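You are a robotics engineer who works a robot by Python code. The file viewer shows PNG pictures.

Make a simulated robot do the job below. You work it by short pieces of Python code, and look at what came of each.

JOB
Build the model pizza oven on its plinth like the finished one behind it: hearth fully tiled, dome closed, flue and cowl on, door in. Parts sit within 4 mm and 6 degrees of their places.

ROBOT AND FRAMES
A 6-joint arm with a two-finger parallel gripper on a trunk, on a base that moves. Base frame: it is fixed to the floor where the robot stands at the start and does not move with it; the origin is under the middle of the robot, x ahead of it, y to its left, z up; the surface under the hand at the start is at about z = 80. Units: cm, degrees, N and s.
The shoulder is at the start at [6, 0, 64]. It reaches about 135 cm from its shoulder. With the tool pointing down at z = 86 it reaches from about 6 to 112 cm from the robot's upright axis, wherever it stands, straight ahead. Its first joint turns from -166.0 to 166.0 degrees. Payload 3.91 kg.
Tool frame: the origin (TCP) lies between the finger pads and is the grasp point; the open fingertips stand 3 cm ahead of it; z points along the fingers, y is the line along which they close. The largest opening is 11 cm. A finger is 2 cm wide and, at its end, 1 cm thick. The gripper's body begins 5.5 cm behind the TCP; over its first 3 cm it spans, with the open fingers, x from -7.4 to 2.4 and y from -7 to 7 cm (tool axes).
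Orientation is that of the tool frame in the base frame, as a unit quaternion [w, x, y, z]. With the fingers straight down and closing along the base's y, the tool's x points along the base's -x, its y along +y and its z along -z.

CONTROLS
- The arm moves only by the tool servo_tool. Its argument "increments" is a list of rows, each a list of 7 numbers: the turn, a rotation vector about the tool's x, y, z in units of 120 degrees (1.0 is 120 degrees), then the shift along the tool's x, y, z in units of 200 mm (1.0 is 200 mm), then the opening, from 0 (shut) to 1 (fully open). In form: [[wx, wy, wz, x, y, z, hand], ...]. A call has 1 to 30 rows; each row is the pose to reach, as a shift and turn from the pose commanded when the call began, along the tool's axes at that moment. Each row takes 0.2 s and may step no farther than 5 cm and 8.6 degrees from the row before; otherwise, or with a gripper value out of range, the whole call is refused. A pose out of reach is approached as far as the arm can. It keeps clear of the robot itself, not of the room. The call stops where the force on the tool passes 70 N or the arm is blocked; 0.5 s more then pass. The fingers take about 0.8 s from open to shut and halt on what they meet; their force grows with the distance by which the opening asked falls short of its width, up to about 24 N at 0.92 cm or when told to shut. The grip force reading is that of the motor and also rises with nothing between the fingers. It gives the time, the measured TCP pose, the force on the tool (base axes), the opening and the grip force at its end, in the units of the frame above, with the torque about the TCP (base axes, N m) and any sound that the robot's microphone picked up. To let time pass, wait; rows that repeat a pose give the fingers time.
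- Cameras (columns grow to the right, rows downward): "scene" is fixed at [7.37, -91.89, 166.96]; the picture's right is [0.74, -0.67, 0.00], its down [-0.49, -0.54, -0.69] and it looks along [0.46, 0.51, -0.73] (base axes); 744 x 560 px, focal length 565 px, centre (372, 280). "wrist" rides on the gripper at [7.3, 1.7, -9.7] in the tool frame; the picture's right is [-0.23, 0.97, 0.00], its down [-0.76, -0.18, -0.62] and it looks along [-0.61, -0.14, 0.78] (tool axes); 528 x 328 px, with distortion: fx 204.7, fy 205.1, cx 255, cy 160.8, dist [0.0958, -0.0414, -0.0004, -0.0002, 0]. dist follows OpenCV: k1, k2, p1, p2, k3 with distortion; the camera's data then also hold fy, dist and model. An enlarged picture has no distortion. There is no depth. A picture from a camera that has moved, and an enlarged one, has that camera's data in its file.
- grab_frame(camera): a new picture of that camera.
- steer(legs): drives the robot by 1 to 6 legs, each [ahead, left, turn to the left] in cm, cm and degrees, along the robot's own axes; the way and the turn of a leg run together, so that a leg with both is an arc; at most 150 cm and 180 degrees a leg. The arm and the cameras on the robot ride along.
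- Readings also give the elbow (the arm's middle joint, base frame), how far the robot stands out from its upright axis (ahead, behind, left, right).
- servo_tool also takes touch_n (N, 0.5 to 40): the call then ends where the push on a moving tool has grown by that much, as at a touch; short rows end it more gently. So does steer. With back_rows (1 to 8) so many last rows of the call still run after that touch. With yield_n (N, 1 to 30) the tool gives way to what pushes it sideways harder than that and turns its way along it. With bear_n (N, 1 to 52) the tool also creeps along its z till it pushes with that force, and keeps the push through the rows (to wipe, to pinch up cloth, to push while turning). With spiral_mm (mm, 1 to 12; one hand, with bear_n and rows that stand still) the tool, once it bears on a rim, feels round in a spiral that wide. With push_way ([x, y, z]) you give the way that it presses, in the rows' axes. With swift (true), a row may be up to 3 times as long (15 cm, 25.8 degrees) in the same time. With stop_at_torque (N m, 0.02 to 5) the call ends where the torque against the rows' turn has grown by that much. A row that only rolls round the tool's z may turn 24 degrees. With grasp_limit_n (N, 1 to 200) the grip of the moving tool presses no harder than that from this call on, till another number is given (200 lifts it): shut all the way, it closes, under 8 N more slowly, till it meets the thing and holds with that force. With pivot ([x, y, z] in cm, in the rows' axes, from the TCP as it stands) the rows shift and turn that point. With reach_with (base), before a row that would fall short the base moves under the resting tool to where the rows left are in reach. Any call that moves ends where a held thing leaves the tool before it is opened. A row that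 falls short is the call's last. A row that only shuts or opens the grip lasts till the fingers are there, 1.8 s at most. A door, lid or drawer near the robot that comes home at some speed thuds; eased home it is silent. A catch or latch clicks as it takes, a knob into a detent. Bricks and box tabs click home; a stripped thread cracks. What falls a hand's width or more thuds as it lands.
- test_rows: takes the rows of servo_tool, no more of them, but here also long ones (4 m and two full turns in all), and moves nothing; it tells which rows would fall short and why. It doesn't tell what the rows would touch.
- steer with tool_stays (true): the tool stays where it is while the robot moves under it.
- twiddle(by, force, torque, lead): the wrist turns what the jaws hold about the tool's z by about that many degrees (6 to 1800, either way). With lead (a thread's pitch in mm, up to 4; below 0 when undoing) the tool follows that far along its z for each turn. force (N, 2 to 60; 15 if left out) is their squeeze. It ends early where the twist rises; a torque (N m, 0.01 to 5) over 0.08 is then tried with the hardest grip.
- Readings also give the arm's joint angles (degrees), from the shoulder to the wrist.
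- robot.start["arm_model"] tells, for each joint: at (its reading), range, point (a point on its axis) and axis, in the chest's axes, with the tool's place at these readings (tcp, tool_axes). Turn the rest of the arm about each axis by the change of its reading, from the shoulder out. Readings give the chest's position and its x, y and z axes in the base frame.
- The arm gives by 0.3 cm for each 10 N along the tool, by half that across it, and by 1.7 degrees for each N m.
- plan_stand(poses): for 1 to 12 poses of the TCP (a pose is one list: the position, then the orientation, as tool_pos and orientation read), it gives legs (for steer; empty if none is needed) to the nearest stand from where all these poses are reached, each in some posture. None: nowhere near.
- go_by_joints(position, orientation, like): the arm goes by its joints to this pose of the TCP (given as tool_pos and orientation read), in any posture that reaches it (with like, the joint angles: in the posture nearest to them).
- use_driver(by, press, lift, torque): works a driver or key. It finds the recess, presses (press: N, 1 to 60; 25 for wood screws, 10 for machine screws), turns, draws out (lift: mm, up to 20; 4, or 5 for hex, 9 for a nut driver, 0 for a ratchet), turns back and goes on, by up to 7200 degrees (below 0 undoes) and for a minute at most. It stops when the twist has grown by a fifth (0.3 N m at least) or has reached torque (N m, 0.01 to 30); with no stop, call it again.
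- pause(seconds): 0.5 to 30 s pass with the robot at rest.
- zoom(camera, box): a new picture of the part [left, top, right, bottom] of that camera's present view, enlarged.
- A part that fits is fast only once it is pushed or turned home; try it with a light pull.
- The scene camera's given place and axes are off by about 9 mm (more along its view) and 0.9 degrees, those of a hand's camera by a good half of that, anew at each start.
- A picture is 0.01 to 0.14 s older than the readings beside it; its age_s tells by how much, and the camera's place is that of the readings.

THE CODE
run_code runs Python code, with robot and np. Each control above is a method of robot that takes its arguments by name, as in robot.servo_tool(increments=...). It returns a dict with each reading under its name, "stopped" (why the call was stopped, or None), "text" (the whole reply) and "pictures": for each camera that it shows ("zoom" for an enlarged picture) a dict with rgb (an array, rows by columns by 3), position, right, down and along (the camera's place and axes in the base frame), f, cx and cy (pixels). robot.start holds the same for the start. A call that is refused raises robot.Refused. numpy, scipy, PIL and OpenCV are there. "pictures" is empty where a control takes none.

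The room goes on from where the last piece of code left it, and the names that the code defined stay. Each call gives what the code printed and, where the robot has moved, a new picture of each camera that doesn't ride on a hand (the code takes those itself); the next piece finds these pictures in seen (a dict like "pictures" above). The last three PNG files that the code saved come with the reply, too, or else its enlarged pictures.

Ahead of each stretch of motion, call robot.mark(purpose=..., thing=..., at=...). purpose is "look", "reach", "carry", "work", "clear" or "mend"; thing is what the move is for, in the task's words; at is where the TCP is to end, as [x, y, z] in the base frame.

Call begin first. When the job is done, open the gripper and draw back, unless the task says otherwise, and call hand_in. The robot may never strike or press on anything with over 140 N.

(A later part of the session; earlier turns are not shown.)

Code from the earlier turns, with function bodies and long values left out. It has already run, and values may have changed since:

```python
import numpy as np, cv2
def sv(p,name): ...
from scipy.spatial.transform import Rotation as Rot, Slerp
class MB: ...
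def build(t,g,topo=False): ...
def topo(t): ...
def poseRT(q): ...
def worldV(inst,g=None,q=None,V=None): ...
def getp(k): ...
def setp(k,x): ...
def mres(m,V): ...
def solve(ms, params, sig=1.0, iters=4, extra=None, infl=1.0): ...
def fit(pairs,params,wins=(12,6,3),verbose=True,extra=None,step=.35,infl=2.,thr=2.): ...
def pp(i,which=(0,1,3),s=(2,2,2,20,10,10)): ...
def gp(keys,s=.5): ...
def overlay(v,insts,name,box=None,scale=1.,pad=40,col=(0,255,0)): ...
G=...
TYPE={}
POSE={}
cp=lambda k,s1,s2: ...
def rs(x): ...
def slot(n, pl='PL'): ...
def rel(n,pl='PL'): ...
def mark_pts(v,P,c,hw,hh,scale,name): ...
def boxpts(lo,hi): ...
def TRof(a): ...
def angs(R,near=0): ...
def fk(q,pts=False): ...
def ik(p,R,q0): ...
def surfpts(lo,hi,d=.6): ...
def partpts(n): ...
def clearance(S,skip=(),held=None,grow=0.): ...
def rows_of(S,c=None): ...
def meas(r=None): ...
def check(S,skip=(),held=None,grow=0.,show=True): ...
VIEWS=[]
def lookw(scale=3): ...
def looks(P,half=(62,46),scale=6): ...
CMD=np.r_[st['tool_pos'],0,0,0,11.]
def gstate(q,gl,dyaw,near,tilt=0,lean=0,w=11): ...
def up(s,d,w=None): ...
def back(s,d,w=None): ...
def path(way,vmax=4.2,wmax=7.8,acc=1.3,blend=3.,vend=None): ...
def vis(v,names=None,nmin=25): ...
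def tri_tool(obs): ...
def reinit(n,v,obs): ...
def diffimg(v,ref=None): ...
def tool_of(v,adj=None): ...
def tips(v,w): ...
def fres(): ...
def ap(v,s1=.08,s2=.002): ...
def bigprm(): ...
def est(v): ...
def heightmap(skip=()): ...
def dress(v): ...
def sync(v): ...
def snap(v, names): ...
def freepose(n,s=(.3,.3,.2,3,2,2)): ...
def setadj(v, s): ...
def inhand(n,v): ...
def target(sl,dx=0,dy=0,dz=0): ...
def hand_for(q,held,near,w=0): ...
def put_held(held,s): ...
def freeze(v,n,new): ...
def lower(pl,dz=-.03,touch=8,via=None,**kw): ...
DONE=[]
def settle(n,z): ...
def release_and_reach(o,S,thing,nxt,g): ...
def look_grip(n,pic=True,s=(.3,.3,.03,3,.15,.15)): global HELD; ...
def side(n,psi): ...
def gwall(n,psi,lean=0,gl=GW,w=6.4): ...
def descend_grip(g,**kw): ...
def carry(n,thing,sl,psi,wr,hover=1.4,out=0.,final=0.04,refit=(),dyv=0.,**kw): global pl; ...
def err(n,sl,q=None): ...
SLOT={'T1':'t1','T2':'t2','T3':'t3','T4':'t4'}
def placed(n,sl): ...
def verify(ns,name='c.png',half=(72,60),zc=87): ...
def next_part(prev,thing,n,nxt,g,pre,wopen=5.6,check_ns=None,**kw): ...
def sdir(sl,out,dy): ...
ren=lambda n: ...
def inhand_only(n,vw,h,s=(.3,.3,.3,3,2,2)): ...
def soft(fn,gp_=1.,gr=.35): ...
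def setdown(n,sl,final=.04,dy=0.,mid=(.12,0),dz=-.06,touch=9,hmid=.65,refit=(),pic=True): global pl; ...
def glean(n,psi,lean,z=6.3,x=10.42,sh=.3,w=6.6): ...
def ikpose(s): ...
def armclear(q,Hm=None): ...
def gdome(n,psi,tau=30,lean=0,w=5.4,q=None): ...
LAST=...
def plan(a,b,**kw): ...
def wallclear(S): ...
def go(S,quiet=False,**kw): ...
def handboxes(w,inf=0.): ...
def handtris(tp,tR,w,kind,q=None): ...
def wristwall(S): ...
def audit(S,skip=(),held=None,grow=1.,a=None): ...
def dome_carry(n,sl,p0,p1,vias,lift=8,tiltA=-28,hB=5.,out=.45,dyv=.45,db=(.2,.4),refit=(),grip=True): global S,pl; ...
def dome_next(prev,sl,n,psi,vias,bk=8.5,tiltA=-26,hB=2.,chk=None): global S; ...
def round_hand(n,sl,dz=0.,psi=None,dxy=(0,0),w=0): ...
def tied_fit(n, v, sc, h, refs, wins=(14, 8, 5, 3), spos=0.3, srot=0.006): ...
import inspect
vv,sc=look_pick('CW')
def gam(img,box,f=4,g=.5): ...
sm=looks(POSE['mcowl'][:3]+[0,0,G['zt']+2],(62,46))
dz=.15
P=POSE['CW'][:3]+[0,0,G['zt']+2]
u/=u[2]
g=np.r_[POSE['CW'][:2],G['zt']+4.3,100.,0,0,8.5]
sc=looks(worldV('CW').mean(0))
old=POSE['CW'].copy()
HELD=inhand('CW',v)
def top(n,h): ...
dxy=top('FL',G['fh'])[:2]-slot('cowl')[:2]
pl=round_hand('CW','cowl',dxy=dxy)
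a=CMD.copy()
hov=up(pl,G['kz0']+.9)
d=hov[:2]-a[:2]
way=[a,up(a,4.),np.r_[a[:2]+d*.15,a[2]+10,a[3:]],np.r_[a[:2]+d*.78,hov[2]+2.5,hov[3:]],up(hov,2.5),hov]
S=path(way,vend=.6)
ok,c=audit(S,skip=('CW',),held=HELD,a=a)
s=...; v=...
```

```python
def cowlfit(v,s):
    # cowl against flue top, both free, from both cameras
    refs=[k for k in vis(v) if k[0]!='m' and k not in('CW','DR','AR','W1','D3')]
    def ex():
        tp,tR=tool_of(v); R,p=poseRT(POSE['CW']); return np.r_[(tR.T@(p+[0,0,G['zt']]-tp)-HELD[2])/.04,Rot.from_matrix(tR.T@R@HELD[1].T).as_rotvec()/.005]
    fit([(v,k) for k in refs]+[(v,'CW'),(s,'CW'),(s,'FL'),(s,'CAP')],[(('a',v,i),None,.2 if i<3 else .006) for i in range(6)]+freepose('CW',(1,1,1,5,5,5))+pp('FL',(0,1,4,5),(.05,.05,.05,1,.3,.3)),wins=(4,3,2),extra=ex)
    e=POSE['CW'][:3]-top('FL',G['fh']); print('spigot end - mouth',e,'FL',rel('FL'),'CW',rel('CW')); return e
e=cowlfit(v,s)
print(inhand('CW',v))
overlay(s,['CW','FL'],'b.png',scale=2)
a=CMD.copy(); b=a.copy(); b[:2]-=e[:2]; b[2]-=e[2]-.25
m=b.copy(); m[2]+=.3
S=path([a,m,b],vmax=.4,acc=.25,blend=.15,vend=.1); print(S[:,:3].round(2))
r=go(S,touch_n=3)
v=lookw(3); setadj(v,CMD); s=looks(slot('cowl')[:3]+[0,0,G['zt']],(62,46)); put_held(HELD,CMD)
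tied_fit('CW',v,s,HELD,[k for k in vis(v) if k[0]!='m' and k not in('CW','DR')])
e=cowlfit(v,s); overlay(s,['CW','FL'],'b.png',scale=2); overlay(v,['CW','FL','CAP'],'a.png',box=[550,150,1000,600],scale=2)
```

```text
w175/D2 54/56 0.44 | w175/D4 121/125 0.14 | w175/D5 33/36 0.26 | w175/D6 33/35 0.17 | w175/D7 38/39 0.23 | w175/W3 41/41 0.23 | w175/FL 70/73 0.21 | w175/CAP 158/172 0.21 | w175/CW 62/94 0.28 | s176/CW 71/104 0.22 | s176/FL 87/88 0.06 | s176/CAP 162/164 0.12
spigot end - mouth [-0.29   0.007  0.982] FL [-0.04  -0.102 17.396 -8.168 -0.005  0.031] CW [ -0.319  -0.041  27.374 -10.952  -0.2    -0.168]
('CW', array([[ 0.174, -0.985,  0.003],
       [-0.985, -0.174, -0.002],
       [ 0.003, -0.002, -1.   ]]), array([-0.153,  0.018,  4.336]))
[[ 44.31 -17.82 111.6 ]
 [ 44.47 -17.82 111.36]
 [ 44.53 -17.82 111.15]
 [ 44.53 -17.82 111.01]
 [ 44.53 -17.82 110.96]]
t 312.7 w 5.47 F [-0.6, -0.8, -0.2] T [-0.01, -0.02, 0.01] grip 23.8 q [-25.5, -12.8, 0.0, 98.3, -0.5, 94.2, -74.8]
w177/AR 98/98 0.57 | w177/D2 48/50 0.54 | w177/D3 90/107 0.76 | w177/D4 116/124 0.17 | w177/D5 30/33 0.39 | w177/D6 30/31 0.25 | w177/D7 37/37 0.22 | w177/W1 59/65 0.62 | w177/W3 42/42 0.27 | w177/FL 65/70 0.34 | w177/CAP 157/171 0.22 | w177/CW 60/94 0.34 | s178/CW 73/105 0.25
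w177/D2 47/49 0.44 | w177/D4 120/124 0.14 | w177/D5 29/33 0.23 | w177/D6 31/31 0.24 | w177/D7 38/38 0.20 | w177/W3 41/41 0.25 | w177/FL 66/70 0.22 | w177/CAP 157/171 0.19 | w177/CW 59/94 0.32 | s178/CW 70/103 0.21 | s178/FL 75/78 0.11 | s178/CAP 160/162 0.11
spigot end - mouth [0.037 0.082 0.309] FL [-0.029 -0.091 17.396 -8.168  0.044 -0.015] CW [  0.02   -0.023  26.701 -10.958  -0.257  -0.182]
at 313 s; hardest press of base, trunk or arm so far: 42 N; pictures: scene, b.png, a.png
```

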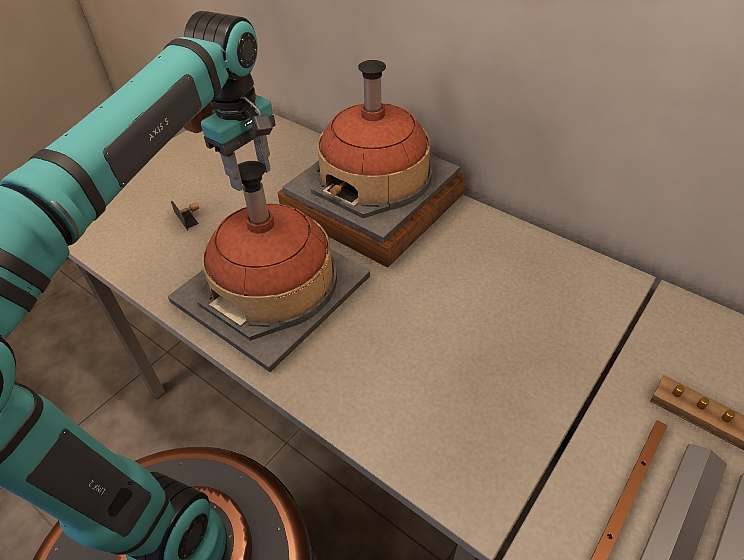

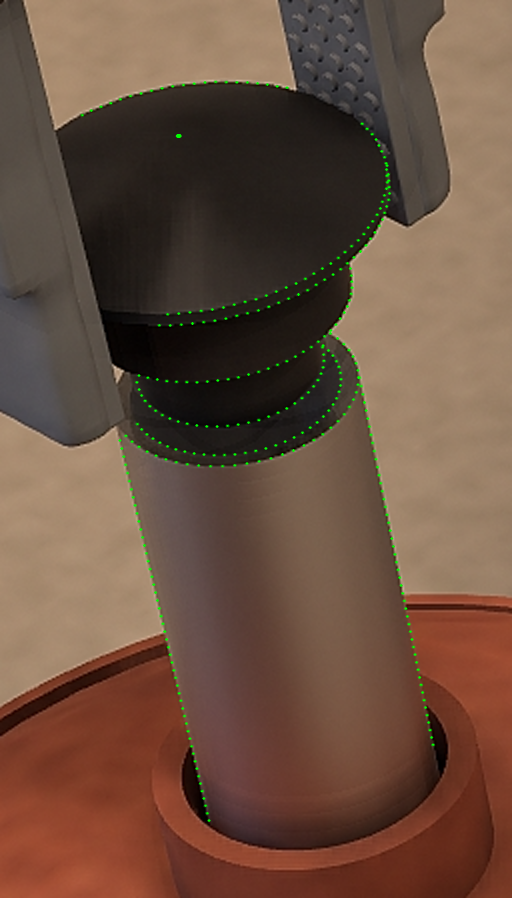

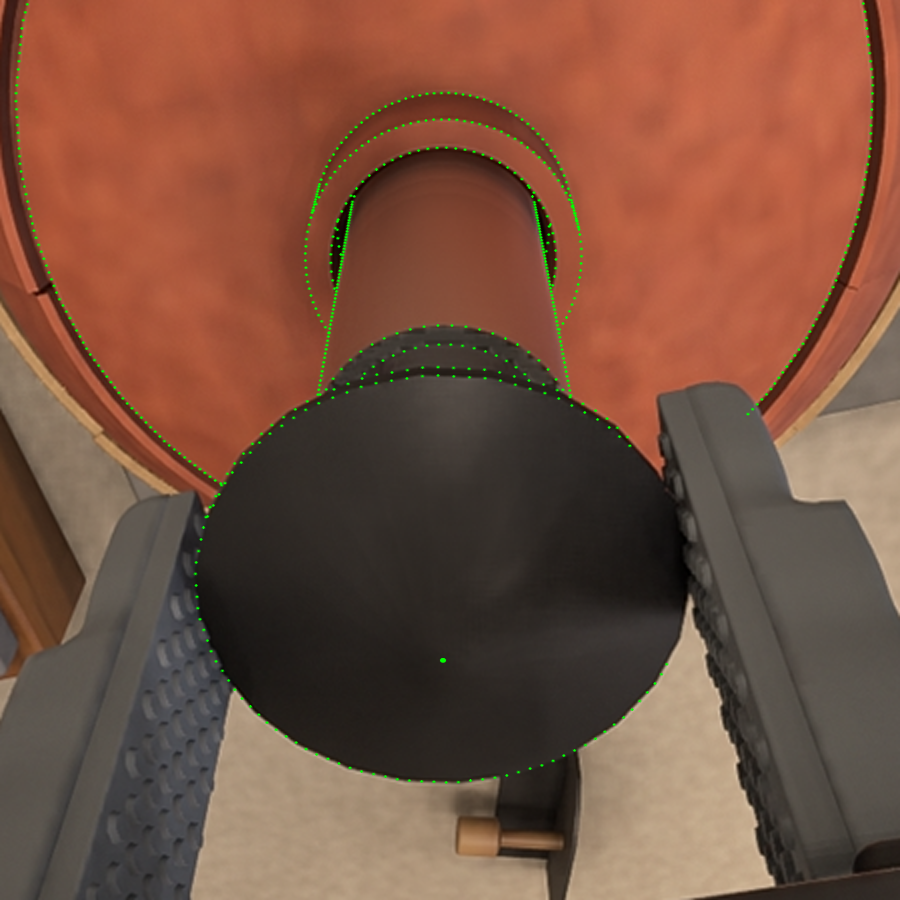

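```python
a=CMD.copy(); b=a.copy(); b[:2]-=e[:2]*.6; b[2]-=e[2]+G['kz0']+.2
m=b.copy(); m[2]=a[2]-.25
S=path([a,m,b],vmax=.35,acc=.2,blend=.15,vend=.08); print(S[:,:3].round(2))
r=go(S,touch_n=3)
v=lookw(3); setadj(v,CMD); s=looks(slot('cowl')[:3]+[0,0,G['zt']],(62,46)); put_held(HELD,CMD)
tied_fit('CW',v,s,HELD,[k for k in vis(v) if k[0]!='m' and k not in('CW','DR')])
e=cowlfit(v,s); overlay(s,['CW','FL'],'b.png',scale=2); overlay(v,['CW','FL','CAP'],'a.png',box=[550,150,1000,600],scale=2)
```

```text
[[ 44.53 -17.84 110.87]
 [ 44.51 -17.87 110.63]
 [ 44.51 -17.87 110.32]
 [ 44.51 -17.87 110.  ]
 [ 44.51 -17.87 109.71]
 [ 44.51 -17.87 109.48]
 [ 44.51 -17.87 109.32]
 [ 44.51 -17.87 109.22]
 [ 44.51 -17.87 109.18]]
STOPPED clock: 315.3
tool_pos: [44.28, -17.74, 109.42]
orientation: [0.0, 0.765, -0.644, 0.003]
force: [-0.1, 0.5, 1.4]
torque: [0.05, -0.02, 0.0]
width: 5.47
gripper_force: 24.1
joint angles: [-25.4, -13.1, 0.0, 100.2, -0.4, 92.6, -74.9]
elbow: [-5.36, -40.56, 122.84]
joints allow a turn about the tool's z of: [240.0, -90.0]
robot x, y, heading: [-3.59, -37.07, -0.6]
stands out: [53.4, 30.5, 32.1, 30.5]
chest position: [2.66, -36.8, 64.04]
chest axes: [[1.0, -0.0098, -0.0018], [0.0098, 1.0, -0.0004], [0.0018, 0.0004, 1.0]]
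hardest press of base, trunk or arm so far: 42 N
stops so far: 2
stopped in row 9: the force on the tool changed by as much as was asked; the commanded pose now lies on the row's line, as far along as the tool got
w179/AR 91/91 0.64 | w179/D2 39/41 0.48 | w179/D3 90/104 0.80 | w179/D4 118/124 0.18 | w179/D5 33/36 0.31 | w179/D7 39/39 0.20 | w179/W1 51/56 0.59 | w179/W3 41/41 0.32 | w179/FL 38/40 0.38 | w179/CAP 155/165 0.20 | w179/CW 56/92 0.32 | s180/CW 57/87 0.26
w179/D2 41/41 0.42 | w179/D4 120/124 0.15 | w179/D5 33/36 0.21 | w179/D7 39/39 0.19 | w179/W3 41/41 0.26 | w179/FL 38/40 0.26 | w179/CAP 155/165 0.17 | w179/CW 56/92 0.27 | s180/CW 57/87 0.14 | s180/FL 37/39 0.11 | s180/CAP 163/164 0.12
spigot end - mouth [ 0.015  0.031 -1.287] FL [-0.028 -0.094 17.396 -8.168 -0.004 -0.008] CW [ -0.009  -0.065  25.105 -10.958  -0.144  -0.169]
at 315 s; hardest press of base, trunk or arm so far: 42 N; pictures: scene, b.png, a.png
```

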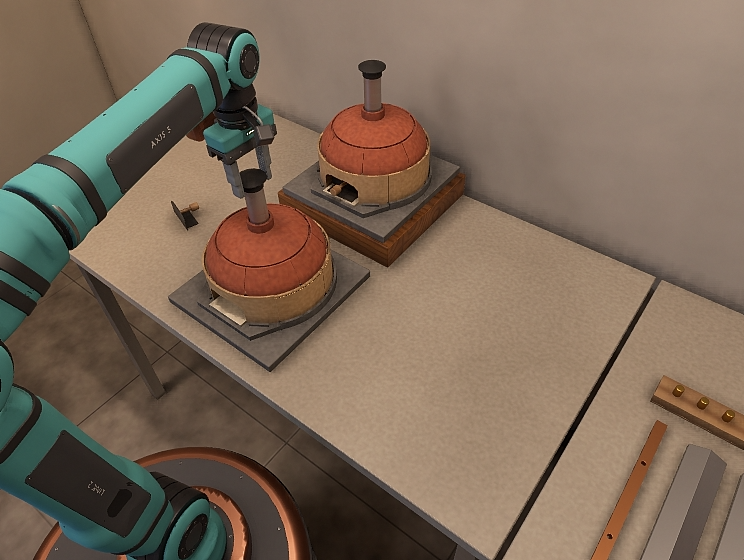

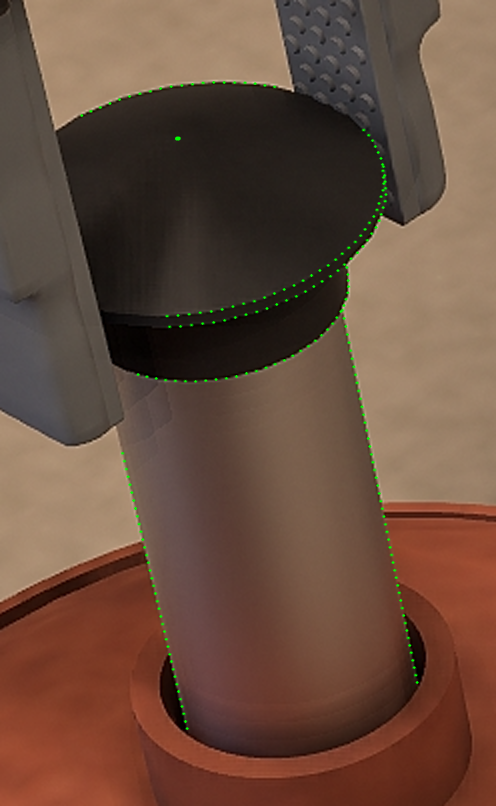

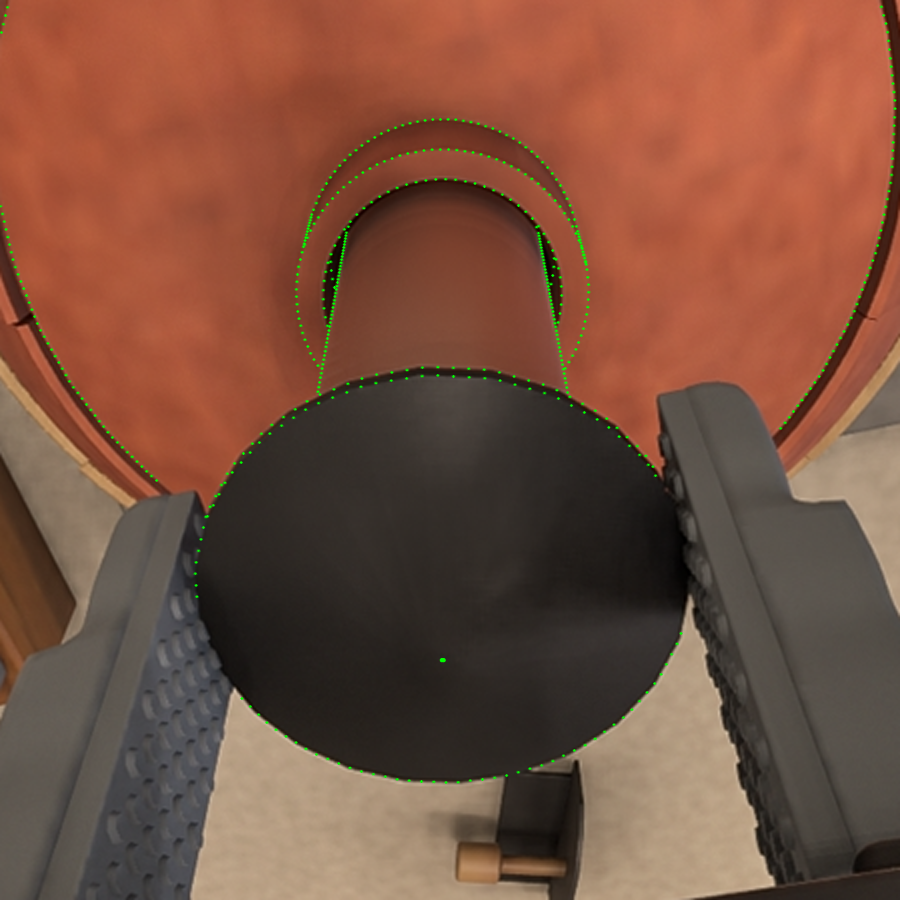

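```python
SLOT['CW']='cowl'; DONE.append('CW'); POSE['CW'][4:]=0
sD=looks(worldV('DR').mean(0)); sM=looks(worldV('mdoor').mean(0))
print(sD.img.shape, sM.img.shape)
cD=sD.proj(worldV('DR').mean(0)[None])[0]; cM=sM.proj(worldV('mdoor').mean(0)[None])[0]; print(cD,cM)
bD=[int(cD[0]-130),int(cD[1]-110),int(cD[0]+130),int(cD[1]+110)]; bM=[int(cM[0]-160),int(cM[1]-130),int(cM[0]+160),int(cM[1]+130)]
sv(np.concatenate([gam(sD.img,bD,4)[:780],gam(sM.img,bM,3)],1),'a.png')
overlay(sD,['DR'],'b.png',box=bD,scale=4); overlay(sM,['mdoor','march','mt4'],'c.png',box=bM,scale=3)
```

```text
(558, 744, 3) (558, 744, 3)
[373.029 273.706] [371.554 274.767]
at 315 s; hardest press of base, trunk or arm so far: 42 N; pictures: a.png, b.png, c.png
```

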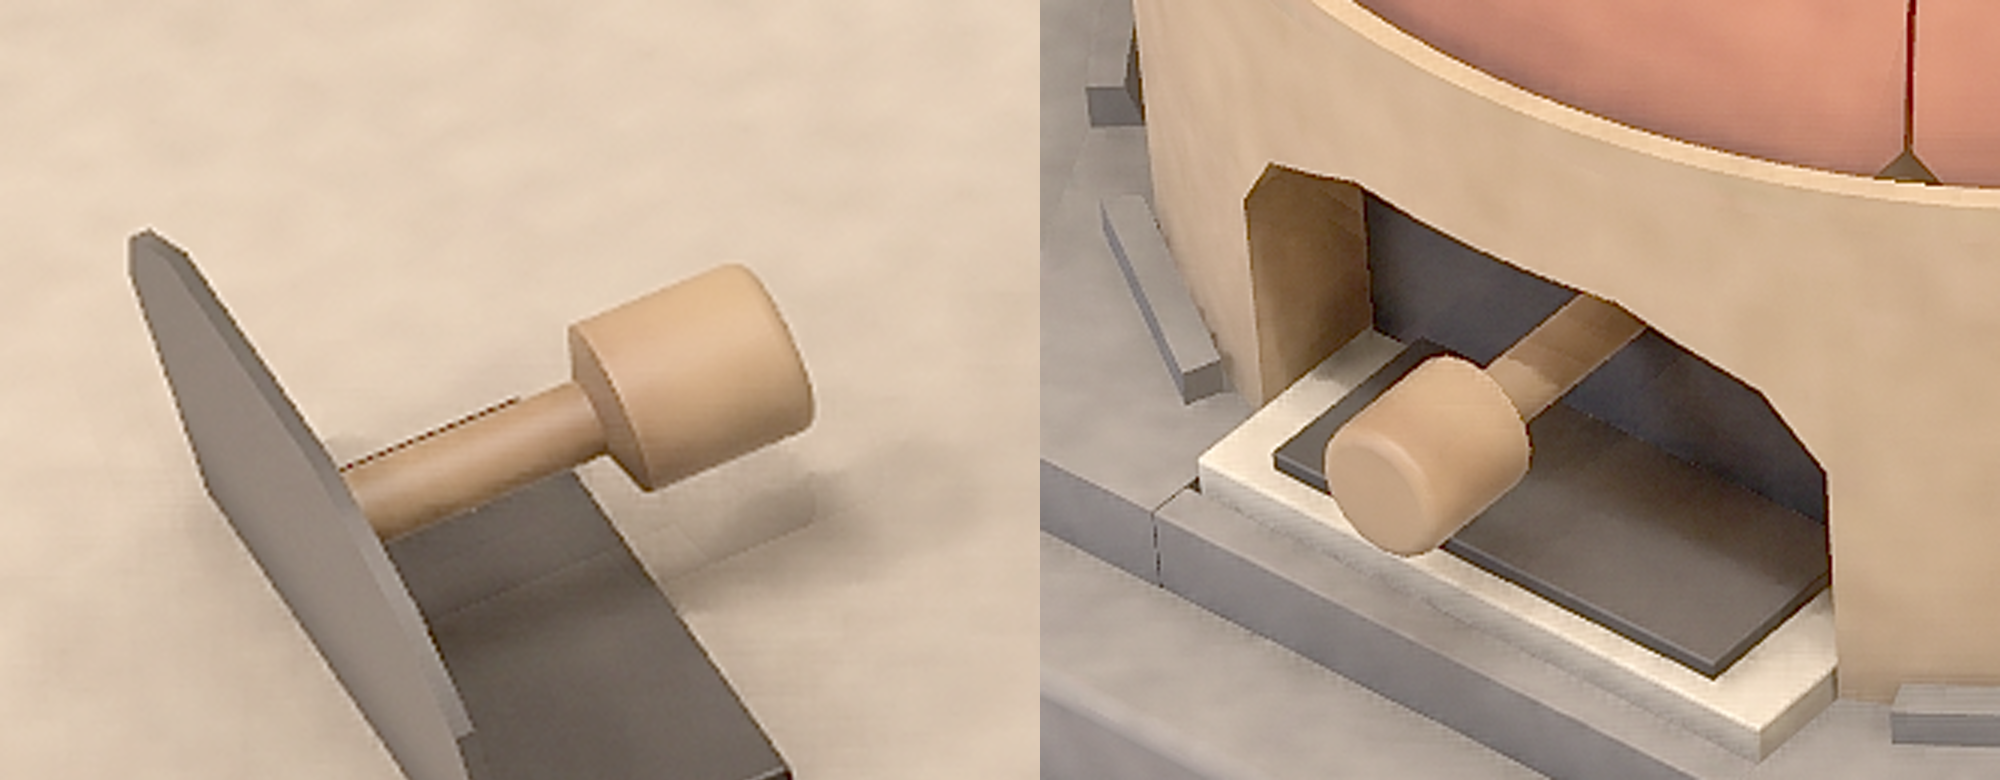

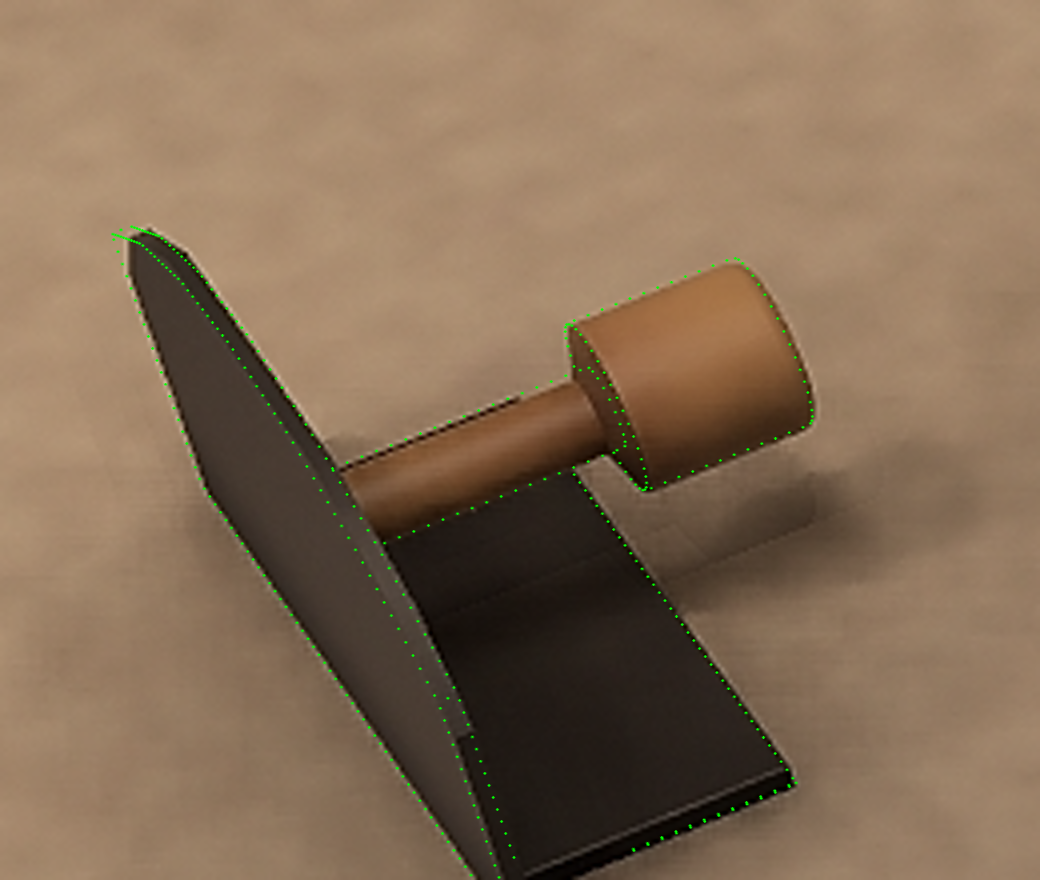

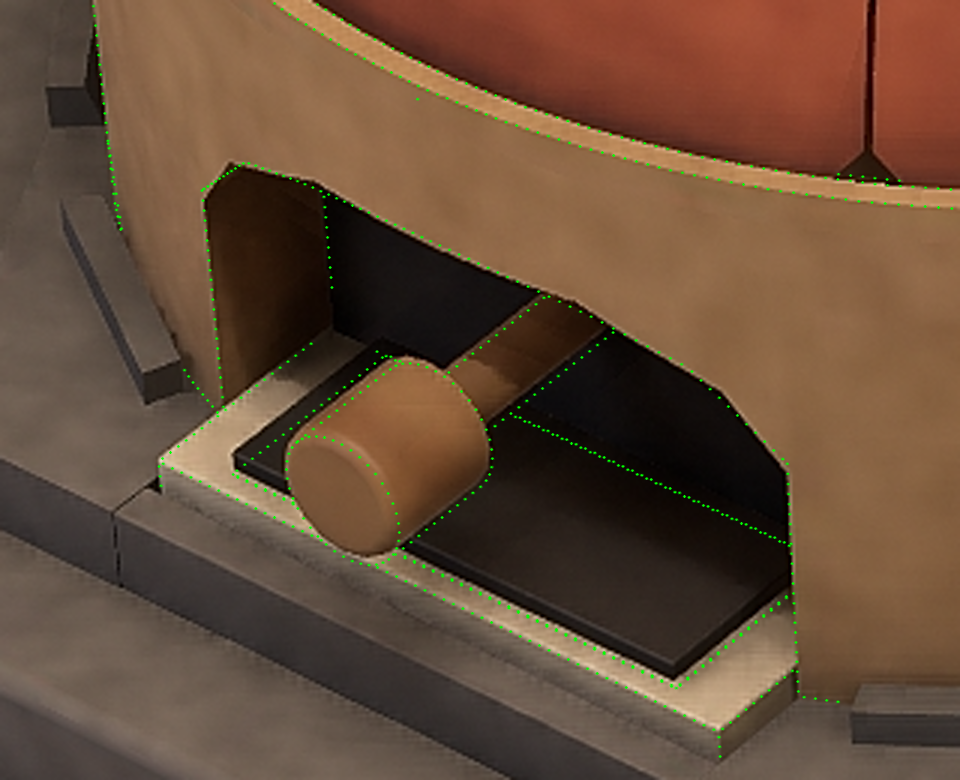

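```python
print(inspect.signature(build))
b=build('door',G); print(type(b),[getattr(x,'shape',type(x)) for x in b] if isinstance(b,tuple) else b)
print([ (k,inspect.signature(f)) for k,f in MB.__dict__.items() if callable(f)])
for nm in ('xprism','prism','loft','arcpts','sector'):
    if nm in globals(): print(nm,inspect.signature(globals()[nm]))
import dis,io
buf=io.StringIO(); dis.dis(build,file=buf,depth=0); L=buf.getvalue().split('\n')
i=[k for k,l in enumerate(L) if "'door'" in l][0]
import re
print(' '.join(re.sub(r'\s+',' ',l.strip()) .split('(')[-1].rstrip(')') if '(' in l else re.sub(r'\s+',' ',l.strip()) for l in L[i-2:] if l.strip())[:6000])
```

```text
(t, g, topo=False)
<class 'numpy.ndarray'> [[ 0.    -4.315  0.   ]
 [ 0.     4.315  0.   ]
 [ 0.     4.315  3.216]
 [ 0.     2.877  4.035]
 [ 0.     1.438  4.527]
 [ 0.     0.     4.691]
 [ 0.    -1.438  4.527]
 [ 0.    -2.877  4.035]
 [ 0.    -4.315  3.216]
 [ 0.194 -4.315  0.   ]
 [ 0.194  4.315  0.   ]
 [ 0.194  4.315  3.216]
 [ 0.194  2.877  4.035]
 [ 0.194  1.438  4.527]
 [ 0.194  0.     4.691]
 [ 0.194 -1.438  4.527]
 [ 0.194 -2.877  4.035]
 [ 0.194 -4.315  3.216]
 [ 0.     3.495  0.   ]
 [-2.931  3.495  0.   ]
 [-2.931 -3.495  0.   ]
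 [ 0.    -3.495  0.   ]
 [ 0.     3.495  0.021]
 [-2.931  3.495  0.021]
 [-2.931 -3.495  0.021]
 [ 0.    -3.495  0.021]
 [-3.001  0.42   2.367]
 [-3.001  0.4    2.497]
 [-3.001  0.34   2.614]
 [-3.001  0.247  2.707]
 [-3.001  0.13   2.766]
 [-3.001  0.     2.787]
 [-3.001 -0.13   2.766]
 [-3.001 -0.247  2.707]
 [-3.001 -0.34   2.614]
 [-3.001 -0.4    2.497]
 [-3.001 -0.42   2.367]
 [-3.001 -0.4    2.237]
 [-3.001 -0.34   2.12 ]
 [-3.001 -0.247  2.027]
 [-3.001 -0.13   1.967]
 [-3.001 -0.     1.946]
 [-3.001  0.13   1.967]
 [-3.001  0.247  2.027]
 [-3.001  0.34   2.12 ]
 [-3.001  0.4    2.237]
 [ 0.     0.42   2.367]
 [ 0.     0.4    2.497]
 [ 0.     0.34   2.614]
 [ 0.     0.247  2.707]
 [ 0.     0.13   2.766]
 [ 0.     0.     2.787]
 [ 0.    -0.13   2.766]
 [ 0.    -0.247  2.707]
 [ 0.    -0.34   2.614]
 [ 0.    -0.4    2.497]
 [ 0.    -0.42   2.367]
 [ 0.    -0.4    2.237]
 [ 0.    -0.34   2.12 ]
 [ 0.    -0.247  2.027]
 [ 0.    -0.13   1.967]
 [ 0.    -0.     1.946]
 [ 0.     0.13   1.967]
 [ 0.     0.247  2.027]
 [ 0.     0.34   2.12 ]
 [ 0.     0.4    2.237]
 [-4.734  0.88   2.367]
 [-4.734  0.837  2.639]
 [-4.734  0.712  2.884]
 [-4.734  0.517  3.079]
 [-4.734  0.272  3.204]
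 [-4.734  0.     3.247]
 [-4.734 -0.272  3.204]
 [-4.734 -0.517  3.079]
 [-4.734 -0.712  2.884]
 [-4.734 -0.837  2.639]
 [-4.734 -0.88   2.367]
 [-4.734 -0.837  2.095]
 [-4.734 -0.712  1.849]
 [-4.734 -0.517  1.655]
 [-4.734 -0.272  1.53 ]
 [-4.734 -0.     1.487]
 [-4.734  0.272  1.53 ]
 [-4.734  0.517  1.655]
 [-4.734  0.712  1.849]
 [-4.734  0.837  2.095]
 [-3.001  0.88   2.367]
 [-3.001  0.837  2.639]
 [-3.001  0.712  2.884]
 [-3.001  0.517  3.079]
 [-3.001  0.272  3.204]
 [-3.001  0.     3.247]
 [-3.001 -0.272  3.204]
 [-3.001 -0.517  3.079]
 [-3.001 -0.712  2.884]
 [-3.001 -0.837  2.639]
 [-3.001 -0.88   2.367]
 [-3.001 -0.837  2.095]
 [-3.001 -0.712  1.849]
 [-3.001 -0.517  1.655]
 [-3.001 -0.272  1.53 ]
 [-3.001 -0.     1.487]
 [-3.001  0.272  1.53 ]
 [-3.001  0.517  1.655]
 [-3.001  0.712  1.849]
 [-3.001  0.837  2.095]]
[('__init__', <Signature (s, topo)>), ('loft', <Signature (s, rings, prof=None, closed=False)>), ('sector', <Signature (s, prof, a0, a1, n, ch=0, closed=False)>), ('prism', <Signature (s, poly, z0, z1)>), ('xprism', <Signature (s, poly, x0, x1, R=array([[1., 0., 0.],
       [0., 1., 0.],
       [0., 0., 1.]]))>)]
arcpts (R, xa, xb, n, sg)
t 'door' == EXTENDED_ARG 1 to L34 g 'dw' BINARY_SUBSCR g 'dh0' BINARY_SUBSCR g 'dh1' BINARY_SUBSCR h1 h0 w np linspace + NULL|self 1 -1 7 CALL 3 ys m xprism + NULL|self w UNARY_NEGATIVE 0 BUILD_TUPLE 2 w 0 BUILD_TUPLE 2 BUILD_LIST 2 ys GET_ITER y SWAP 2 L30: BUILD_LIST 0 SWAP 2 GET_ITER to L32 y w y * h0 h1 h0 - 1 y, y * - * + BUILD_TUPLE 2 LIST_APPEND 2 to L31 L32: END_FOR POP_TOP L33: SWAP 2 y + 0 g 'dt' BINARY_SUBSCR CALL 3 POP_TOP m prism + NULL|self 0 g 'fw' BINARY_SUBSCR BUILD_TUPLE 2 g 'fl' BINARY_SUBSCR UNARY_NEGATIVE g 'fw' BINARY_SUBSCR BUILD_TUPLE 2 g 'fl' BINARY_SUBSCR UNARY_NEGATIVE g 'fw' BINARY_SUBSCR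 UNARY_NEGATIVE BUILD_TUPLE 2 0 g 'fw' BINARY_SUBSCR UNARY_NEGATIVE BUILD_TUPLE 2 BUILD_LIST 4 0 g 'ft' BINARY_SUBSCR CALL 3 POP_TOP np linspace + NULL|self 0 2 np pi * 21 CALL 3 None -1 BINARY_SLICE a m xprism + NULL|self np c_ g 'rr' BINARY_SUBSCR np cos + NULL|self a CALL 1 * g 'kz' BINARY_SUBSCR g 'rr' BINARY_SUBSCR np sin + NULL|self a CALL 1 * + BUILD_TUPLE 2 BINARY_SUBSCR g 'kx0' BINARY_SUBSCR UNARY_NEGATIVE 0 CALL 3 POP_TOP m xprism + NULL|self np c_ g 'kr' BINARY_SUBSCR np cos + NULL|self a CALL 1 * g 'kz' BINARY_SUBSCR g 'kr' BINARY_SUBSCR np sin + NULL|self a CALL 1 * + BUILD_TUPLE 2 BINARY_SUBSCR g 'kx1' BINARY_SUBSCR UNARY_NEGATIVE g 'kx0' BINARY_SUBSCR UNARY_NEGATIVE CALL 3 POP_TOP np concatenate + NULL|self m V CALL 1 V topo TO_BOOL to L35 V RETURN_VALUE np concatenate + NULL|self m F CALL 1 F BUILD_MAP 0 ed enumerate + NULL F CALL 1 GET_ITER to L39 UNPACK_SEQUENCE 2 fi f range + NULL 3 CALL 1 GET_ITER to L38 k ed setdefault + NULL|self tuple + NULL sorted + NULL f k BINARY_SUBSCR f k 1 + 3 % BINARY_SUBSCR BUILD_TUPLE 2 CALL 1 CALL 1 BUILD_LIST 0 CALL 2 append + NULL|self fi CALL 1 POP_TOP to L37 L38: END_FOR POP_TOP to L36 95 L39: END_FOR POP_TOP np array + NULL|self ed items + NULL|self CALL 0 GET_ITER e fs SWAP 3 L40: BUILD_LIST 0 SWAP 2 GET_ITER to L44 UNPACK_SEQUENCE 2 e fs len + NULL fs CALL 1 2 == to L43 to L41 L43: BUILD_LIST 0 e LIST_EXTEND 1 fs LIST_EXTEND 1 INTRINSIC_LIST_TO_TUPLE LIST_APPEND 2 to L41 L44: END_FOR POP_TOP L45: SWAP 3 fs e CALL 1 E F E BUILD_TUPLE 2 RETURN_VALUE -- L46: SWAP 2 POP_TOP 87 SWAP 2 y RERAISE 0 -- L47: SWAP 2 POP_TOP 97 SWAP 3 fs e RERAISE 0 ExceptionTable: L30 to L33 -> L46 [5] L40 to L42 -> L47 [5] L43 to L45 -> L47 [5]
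at 315 s; hardest press of base, trunk or arm so far: 42 N; pictures: none, as the robot has not moved
```

```python
VL=list(VIEWS.values()) if isinstance(VIEWS,dict) else list(VIEWS)
cand=[]
Pd=worldV('DR')
for i,w_ in enumerate(VL):
    if w_ is None or getattr(w_,'img',None) is None: continue
    try:
        uv=w_.proj(Pd)
    except Exception as e: continue
    H_,W_=w_.img.shape[:2]
    R_,p_=None,None
    if (uv[:,0].min()>0 and uv[:,0].max()<W_ and uv[:,1].min()>0 and uv[:,1].max()<H_):
        cand.append((i,w_.name,w_.kind,np.ptp(uv,axis=0).round().tolist(),uv.mean(0).round().tolist(),np.round(w_.p0,0).tolist()))
for c in cand: print(c)
```

```text
(2, 's2', 'scene', [88.0, 91.0], [501.0, 479.0], [7.0, -92.0, 167.0])
(43, 'w43', 'wrist', [292.0, 177.0], [1352.0, 491.0], [33.0, -10.0, 100.0])
(44, 's44', 'scene', [175.0, 182.0], [151.0, 70.0], [7.0, -92.0, 167.0])
(45, 'w45', 'wrist', [310.0, 184.0], [1374.0, 508.0], [33.0, -9.0, 99.0])
(75, 's75', 'scene', [88.0, 91.0], [501.0, 239.0], [7.0, -92.0, 167.0])
(107, 's107', 'scene', [175.0, 182.0], [205.0, 100.0], [7.0, -92.0, 167.0])
(109, 's109', 'scene', [175.0, 182.0], [181.0, 70.0], [7.0, -92.0, 167.0])
(127, 'w127', 'wrist', [496.0, 317.0], [1293.0, 491.0], [32.0, 20.0, 97.0])
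(164, 'w164', 'wrist', [66.0, 95.0], [802.0, 589.0], [44.0, -25.0, 118.0])
(175, 'w175', 'wrist', [63.0, 91.0], [804.0, 564.0], [43.0, -25.0, 122.0])
(177, 'w177', 'wrist', [64.0, 92.0], [808.0, 568.0], [44.0, -25.0, 121.0])
(179, 'w179', 'wrist', [65.0, 94.0], [809.0, 582.0], [44.0, -25.0, 119.0])
(181, 's181', 'scene', [175.0, 182.0], [373.0, 274.0], [7.0, -92.0, 167.0])
at 315 s; hardest press of base, trunk or arm so far: 42 N; pictures: none, as the robot has not moved
```

```python
def crop(w_,n,out=700,pad=20):
    uv=w_.proj(worldV(n)); H_,W_=w_.img.shape[:2]
    x0,y0=np.maximum(uv.min(0)-pad,0).astype(int); x1,y1=np.minimum(uv.max(0)+pad,[W_,H_]).astype(int)
    f=out/(y1-y0); return cv2.resize(gam(w_.img,[x0,y0,x1,y1],f),(int((x1-x0)*f),out)),(x0,y0,x1,y1,f)
A,bA=crop(VIEWS[43],'DR',560); B,bB=crop(VIEWS[127],'DR',560); C,bC=crop(sD,'DR',900); D_,bD_=crop(VIEWS[119],'DR',700)
sv(np.concatenate([A,B],1),'a.png'); sv(C,'b.png'); sv(D_,'c.png'); print(bA,bB,bC,bD_)
```

```text
(np.int64(1203), np.int64(359), np.int64(1535), np.int64(577), np.float64(2.5688073394495414)) (np.int64(1036), np.int64(260), np.int64(1571), np.int64(617), np.float64(1.5686274509803921)) (np.int64(250), np.int64(199), np.int64(465), np.int64(421), np.float64(4.054054054054054)) (np.int64(249), np.int64(0), np.int64(506), np.int64(175), np.float64(4.0))
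at 315 s; hardest press of base, trunk or arm so far: 42 N; pictures: a.png, b.png, c.png
```

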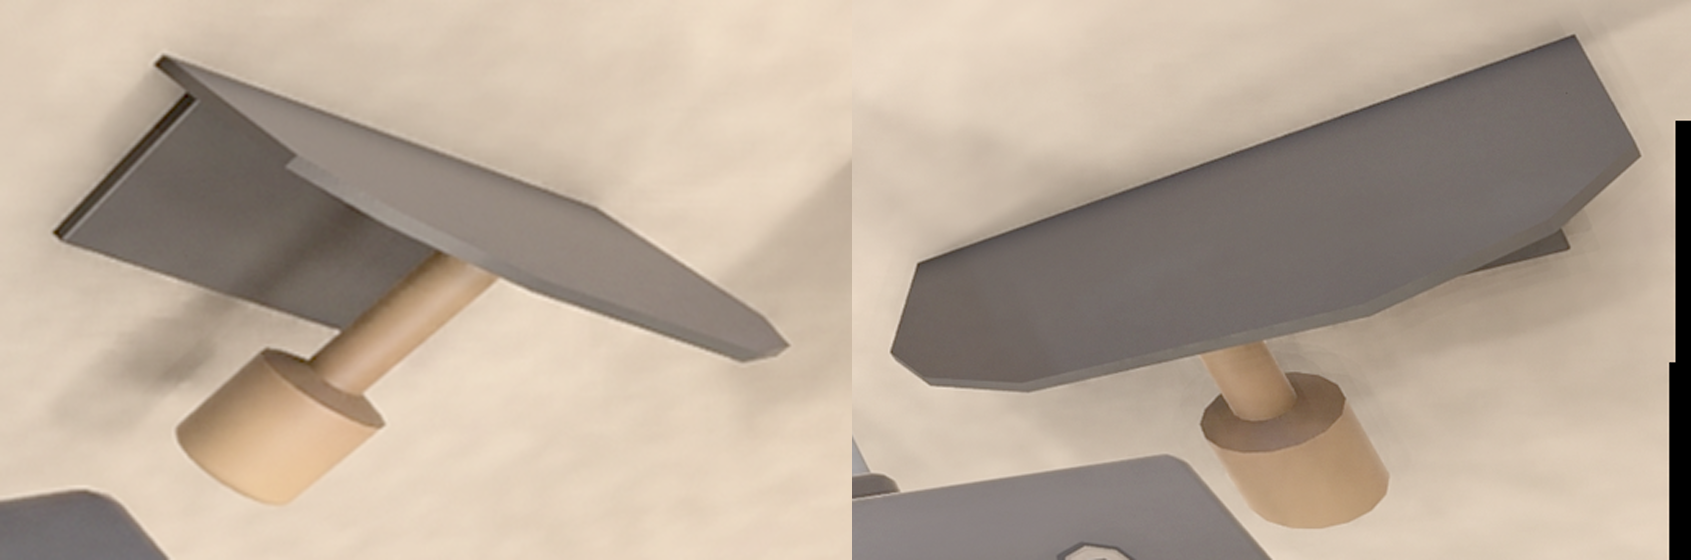

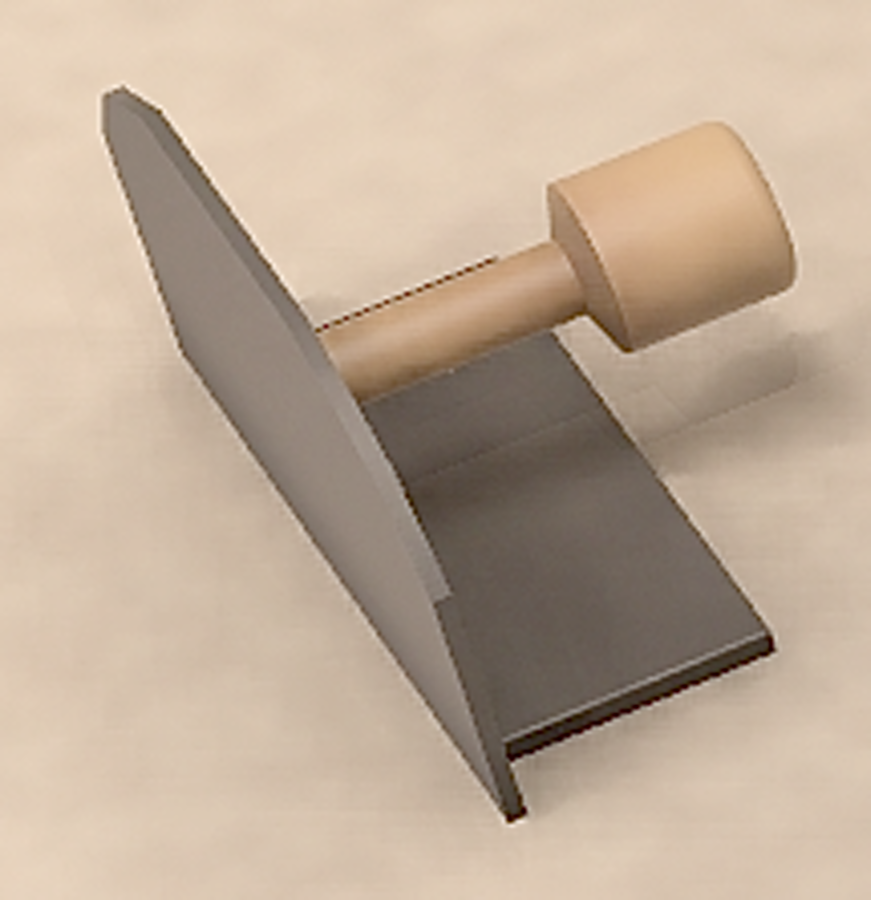

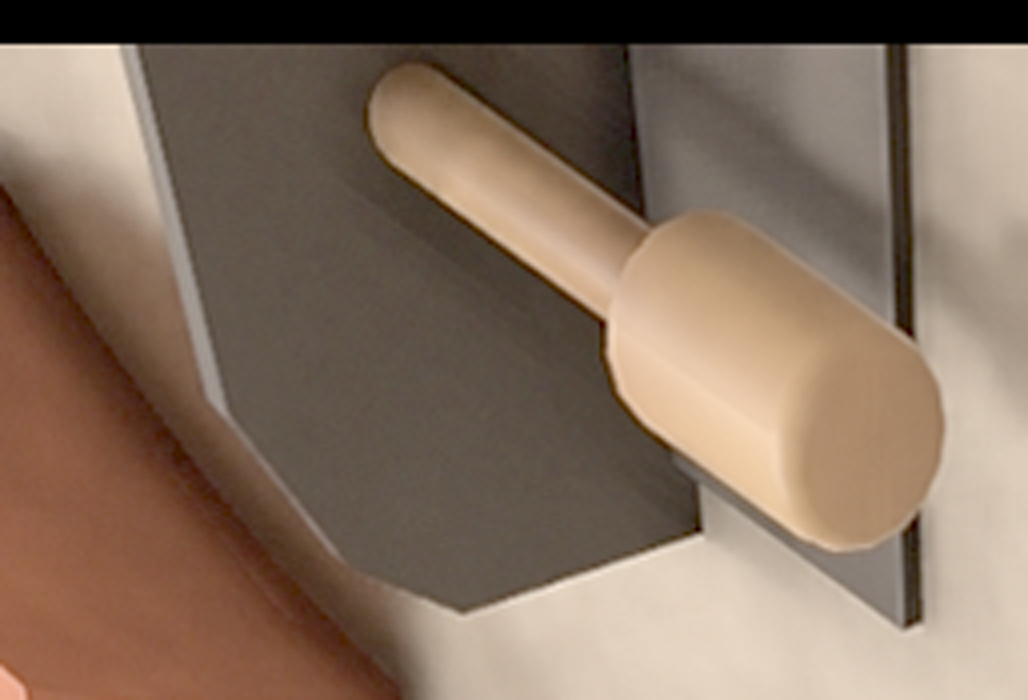

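```python
if '_build0' not in globals(): _build0=build
def finish(m,topo):
    V=np.concatenate(m.V)
    if not topo: return V
    F=np.concatenate(m.F); ed={}
    for fi,f in enumerate(F):
        for k in range(3): ed.setdefault(tuple(sorted((f[k],f[(k+1)%3]))),[]).append(fi)
    E=np.array([(*e,*fs) for e,fs in ed.items() if len(fs)==2]); return F,E
def build(t,g,topo=False):
    if t!='door2': return _build0(t,g,topo)
    m=MB(topo); w=g['dw']; half=[(w,g['dh0']),(g['dy1'],g['dzA']),(g['dy2'],g['dh1'])]
    m.xprism([(-w,0),(w,0)]+half+[(-y,z) for y,z in half[::-1]],0,g['dt'])
    m.prism([(0,g['fw']),(-g['fl'],g['fw']),(-g['fl'],-g['fw']),(0,-g['fw'])],0,g['ft'])
    a=np.linspace(0,2*np.pi,21)[:-1]
    m.xprism(np.c_[g['rr']*np.cos(a),g['kz']+g['rr']*np.sin(a)],-g['kx0'],0)
    m.xprism(np.c_[g['kr']*np.cos(a),g['kz']+g['kr']*np.sin(a)],-g['kx1'],-g['kx0'])
    return finish(m,topo)
G.update(dh0=3.0,dy1=3.5,dzA=4.0,dy2=2.0,dh1=4.55,ft=.2,rr=.4,fl=2.85)
TYPE['DR']=TYPE['mdoor']='door2'
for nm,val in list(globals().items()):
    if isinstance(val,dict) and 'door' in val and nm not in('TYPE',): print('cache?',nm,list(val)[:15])
vs=[VIEWS[43],VIEWS[119],VIEWS[127]]
try:
    fit([(w_,'DR') for w_ in vs]+[(sD,'DR')],gp('dw dh0 dy1 dzA dy2 dh1 dt fw fl ft rr kz kr kx0 kx1',.3)+pp('DR',(0,1,3),(.3,.3,.3,2))+[(('a',w_,i),None,.15 if i<3 else .003) for w_ in vs for i in range(6)],wins=(14,9,6,4,3,2))
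    print({k:round(float(G[k]),3) for k in 'dw dh0 dy1 dzA dy2 dh1 dt fw fl ft rr kz kr kx0 kx1'.split()},POSE['DR'])
    overlay(VIEWS[127],['DR'],'a.png',scale=2); overlay(sD,['DR'],'b.png',scale=4); overlay(VIEWS[43],['DR'],'c.png',scale=3)
except Exception as ex_:
    import traceback; traceback.print_exc()
```

```text
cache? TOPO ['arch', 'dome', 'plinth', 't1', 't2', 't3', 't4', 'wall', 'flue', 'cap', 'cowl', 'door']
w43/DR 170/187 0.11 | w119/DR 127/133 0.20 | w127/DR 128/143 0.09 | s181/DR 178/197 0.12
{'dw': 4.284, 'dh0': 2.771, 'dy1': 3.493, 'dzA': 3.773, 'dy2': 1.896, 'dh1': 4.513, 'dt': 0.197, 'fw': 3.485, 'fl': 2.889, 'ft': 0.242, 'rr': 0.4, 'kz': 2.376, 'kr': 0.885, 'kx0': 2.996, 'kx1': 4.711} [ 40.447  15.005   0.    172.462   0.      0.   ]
at 315 s; hardest press of base, trunk or arm so far: 42 N; pictures: a.png, b.png, c.png
```

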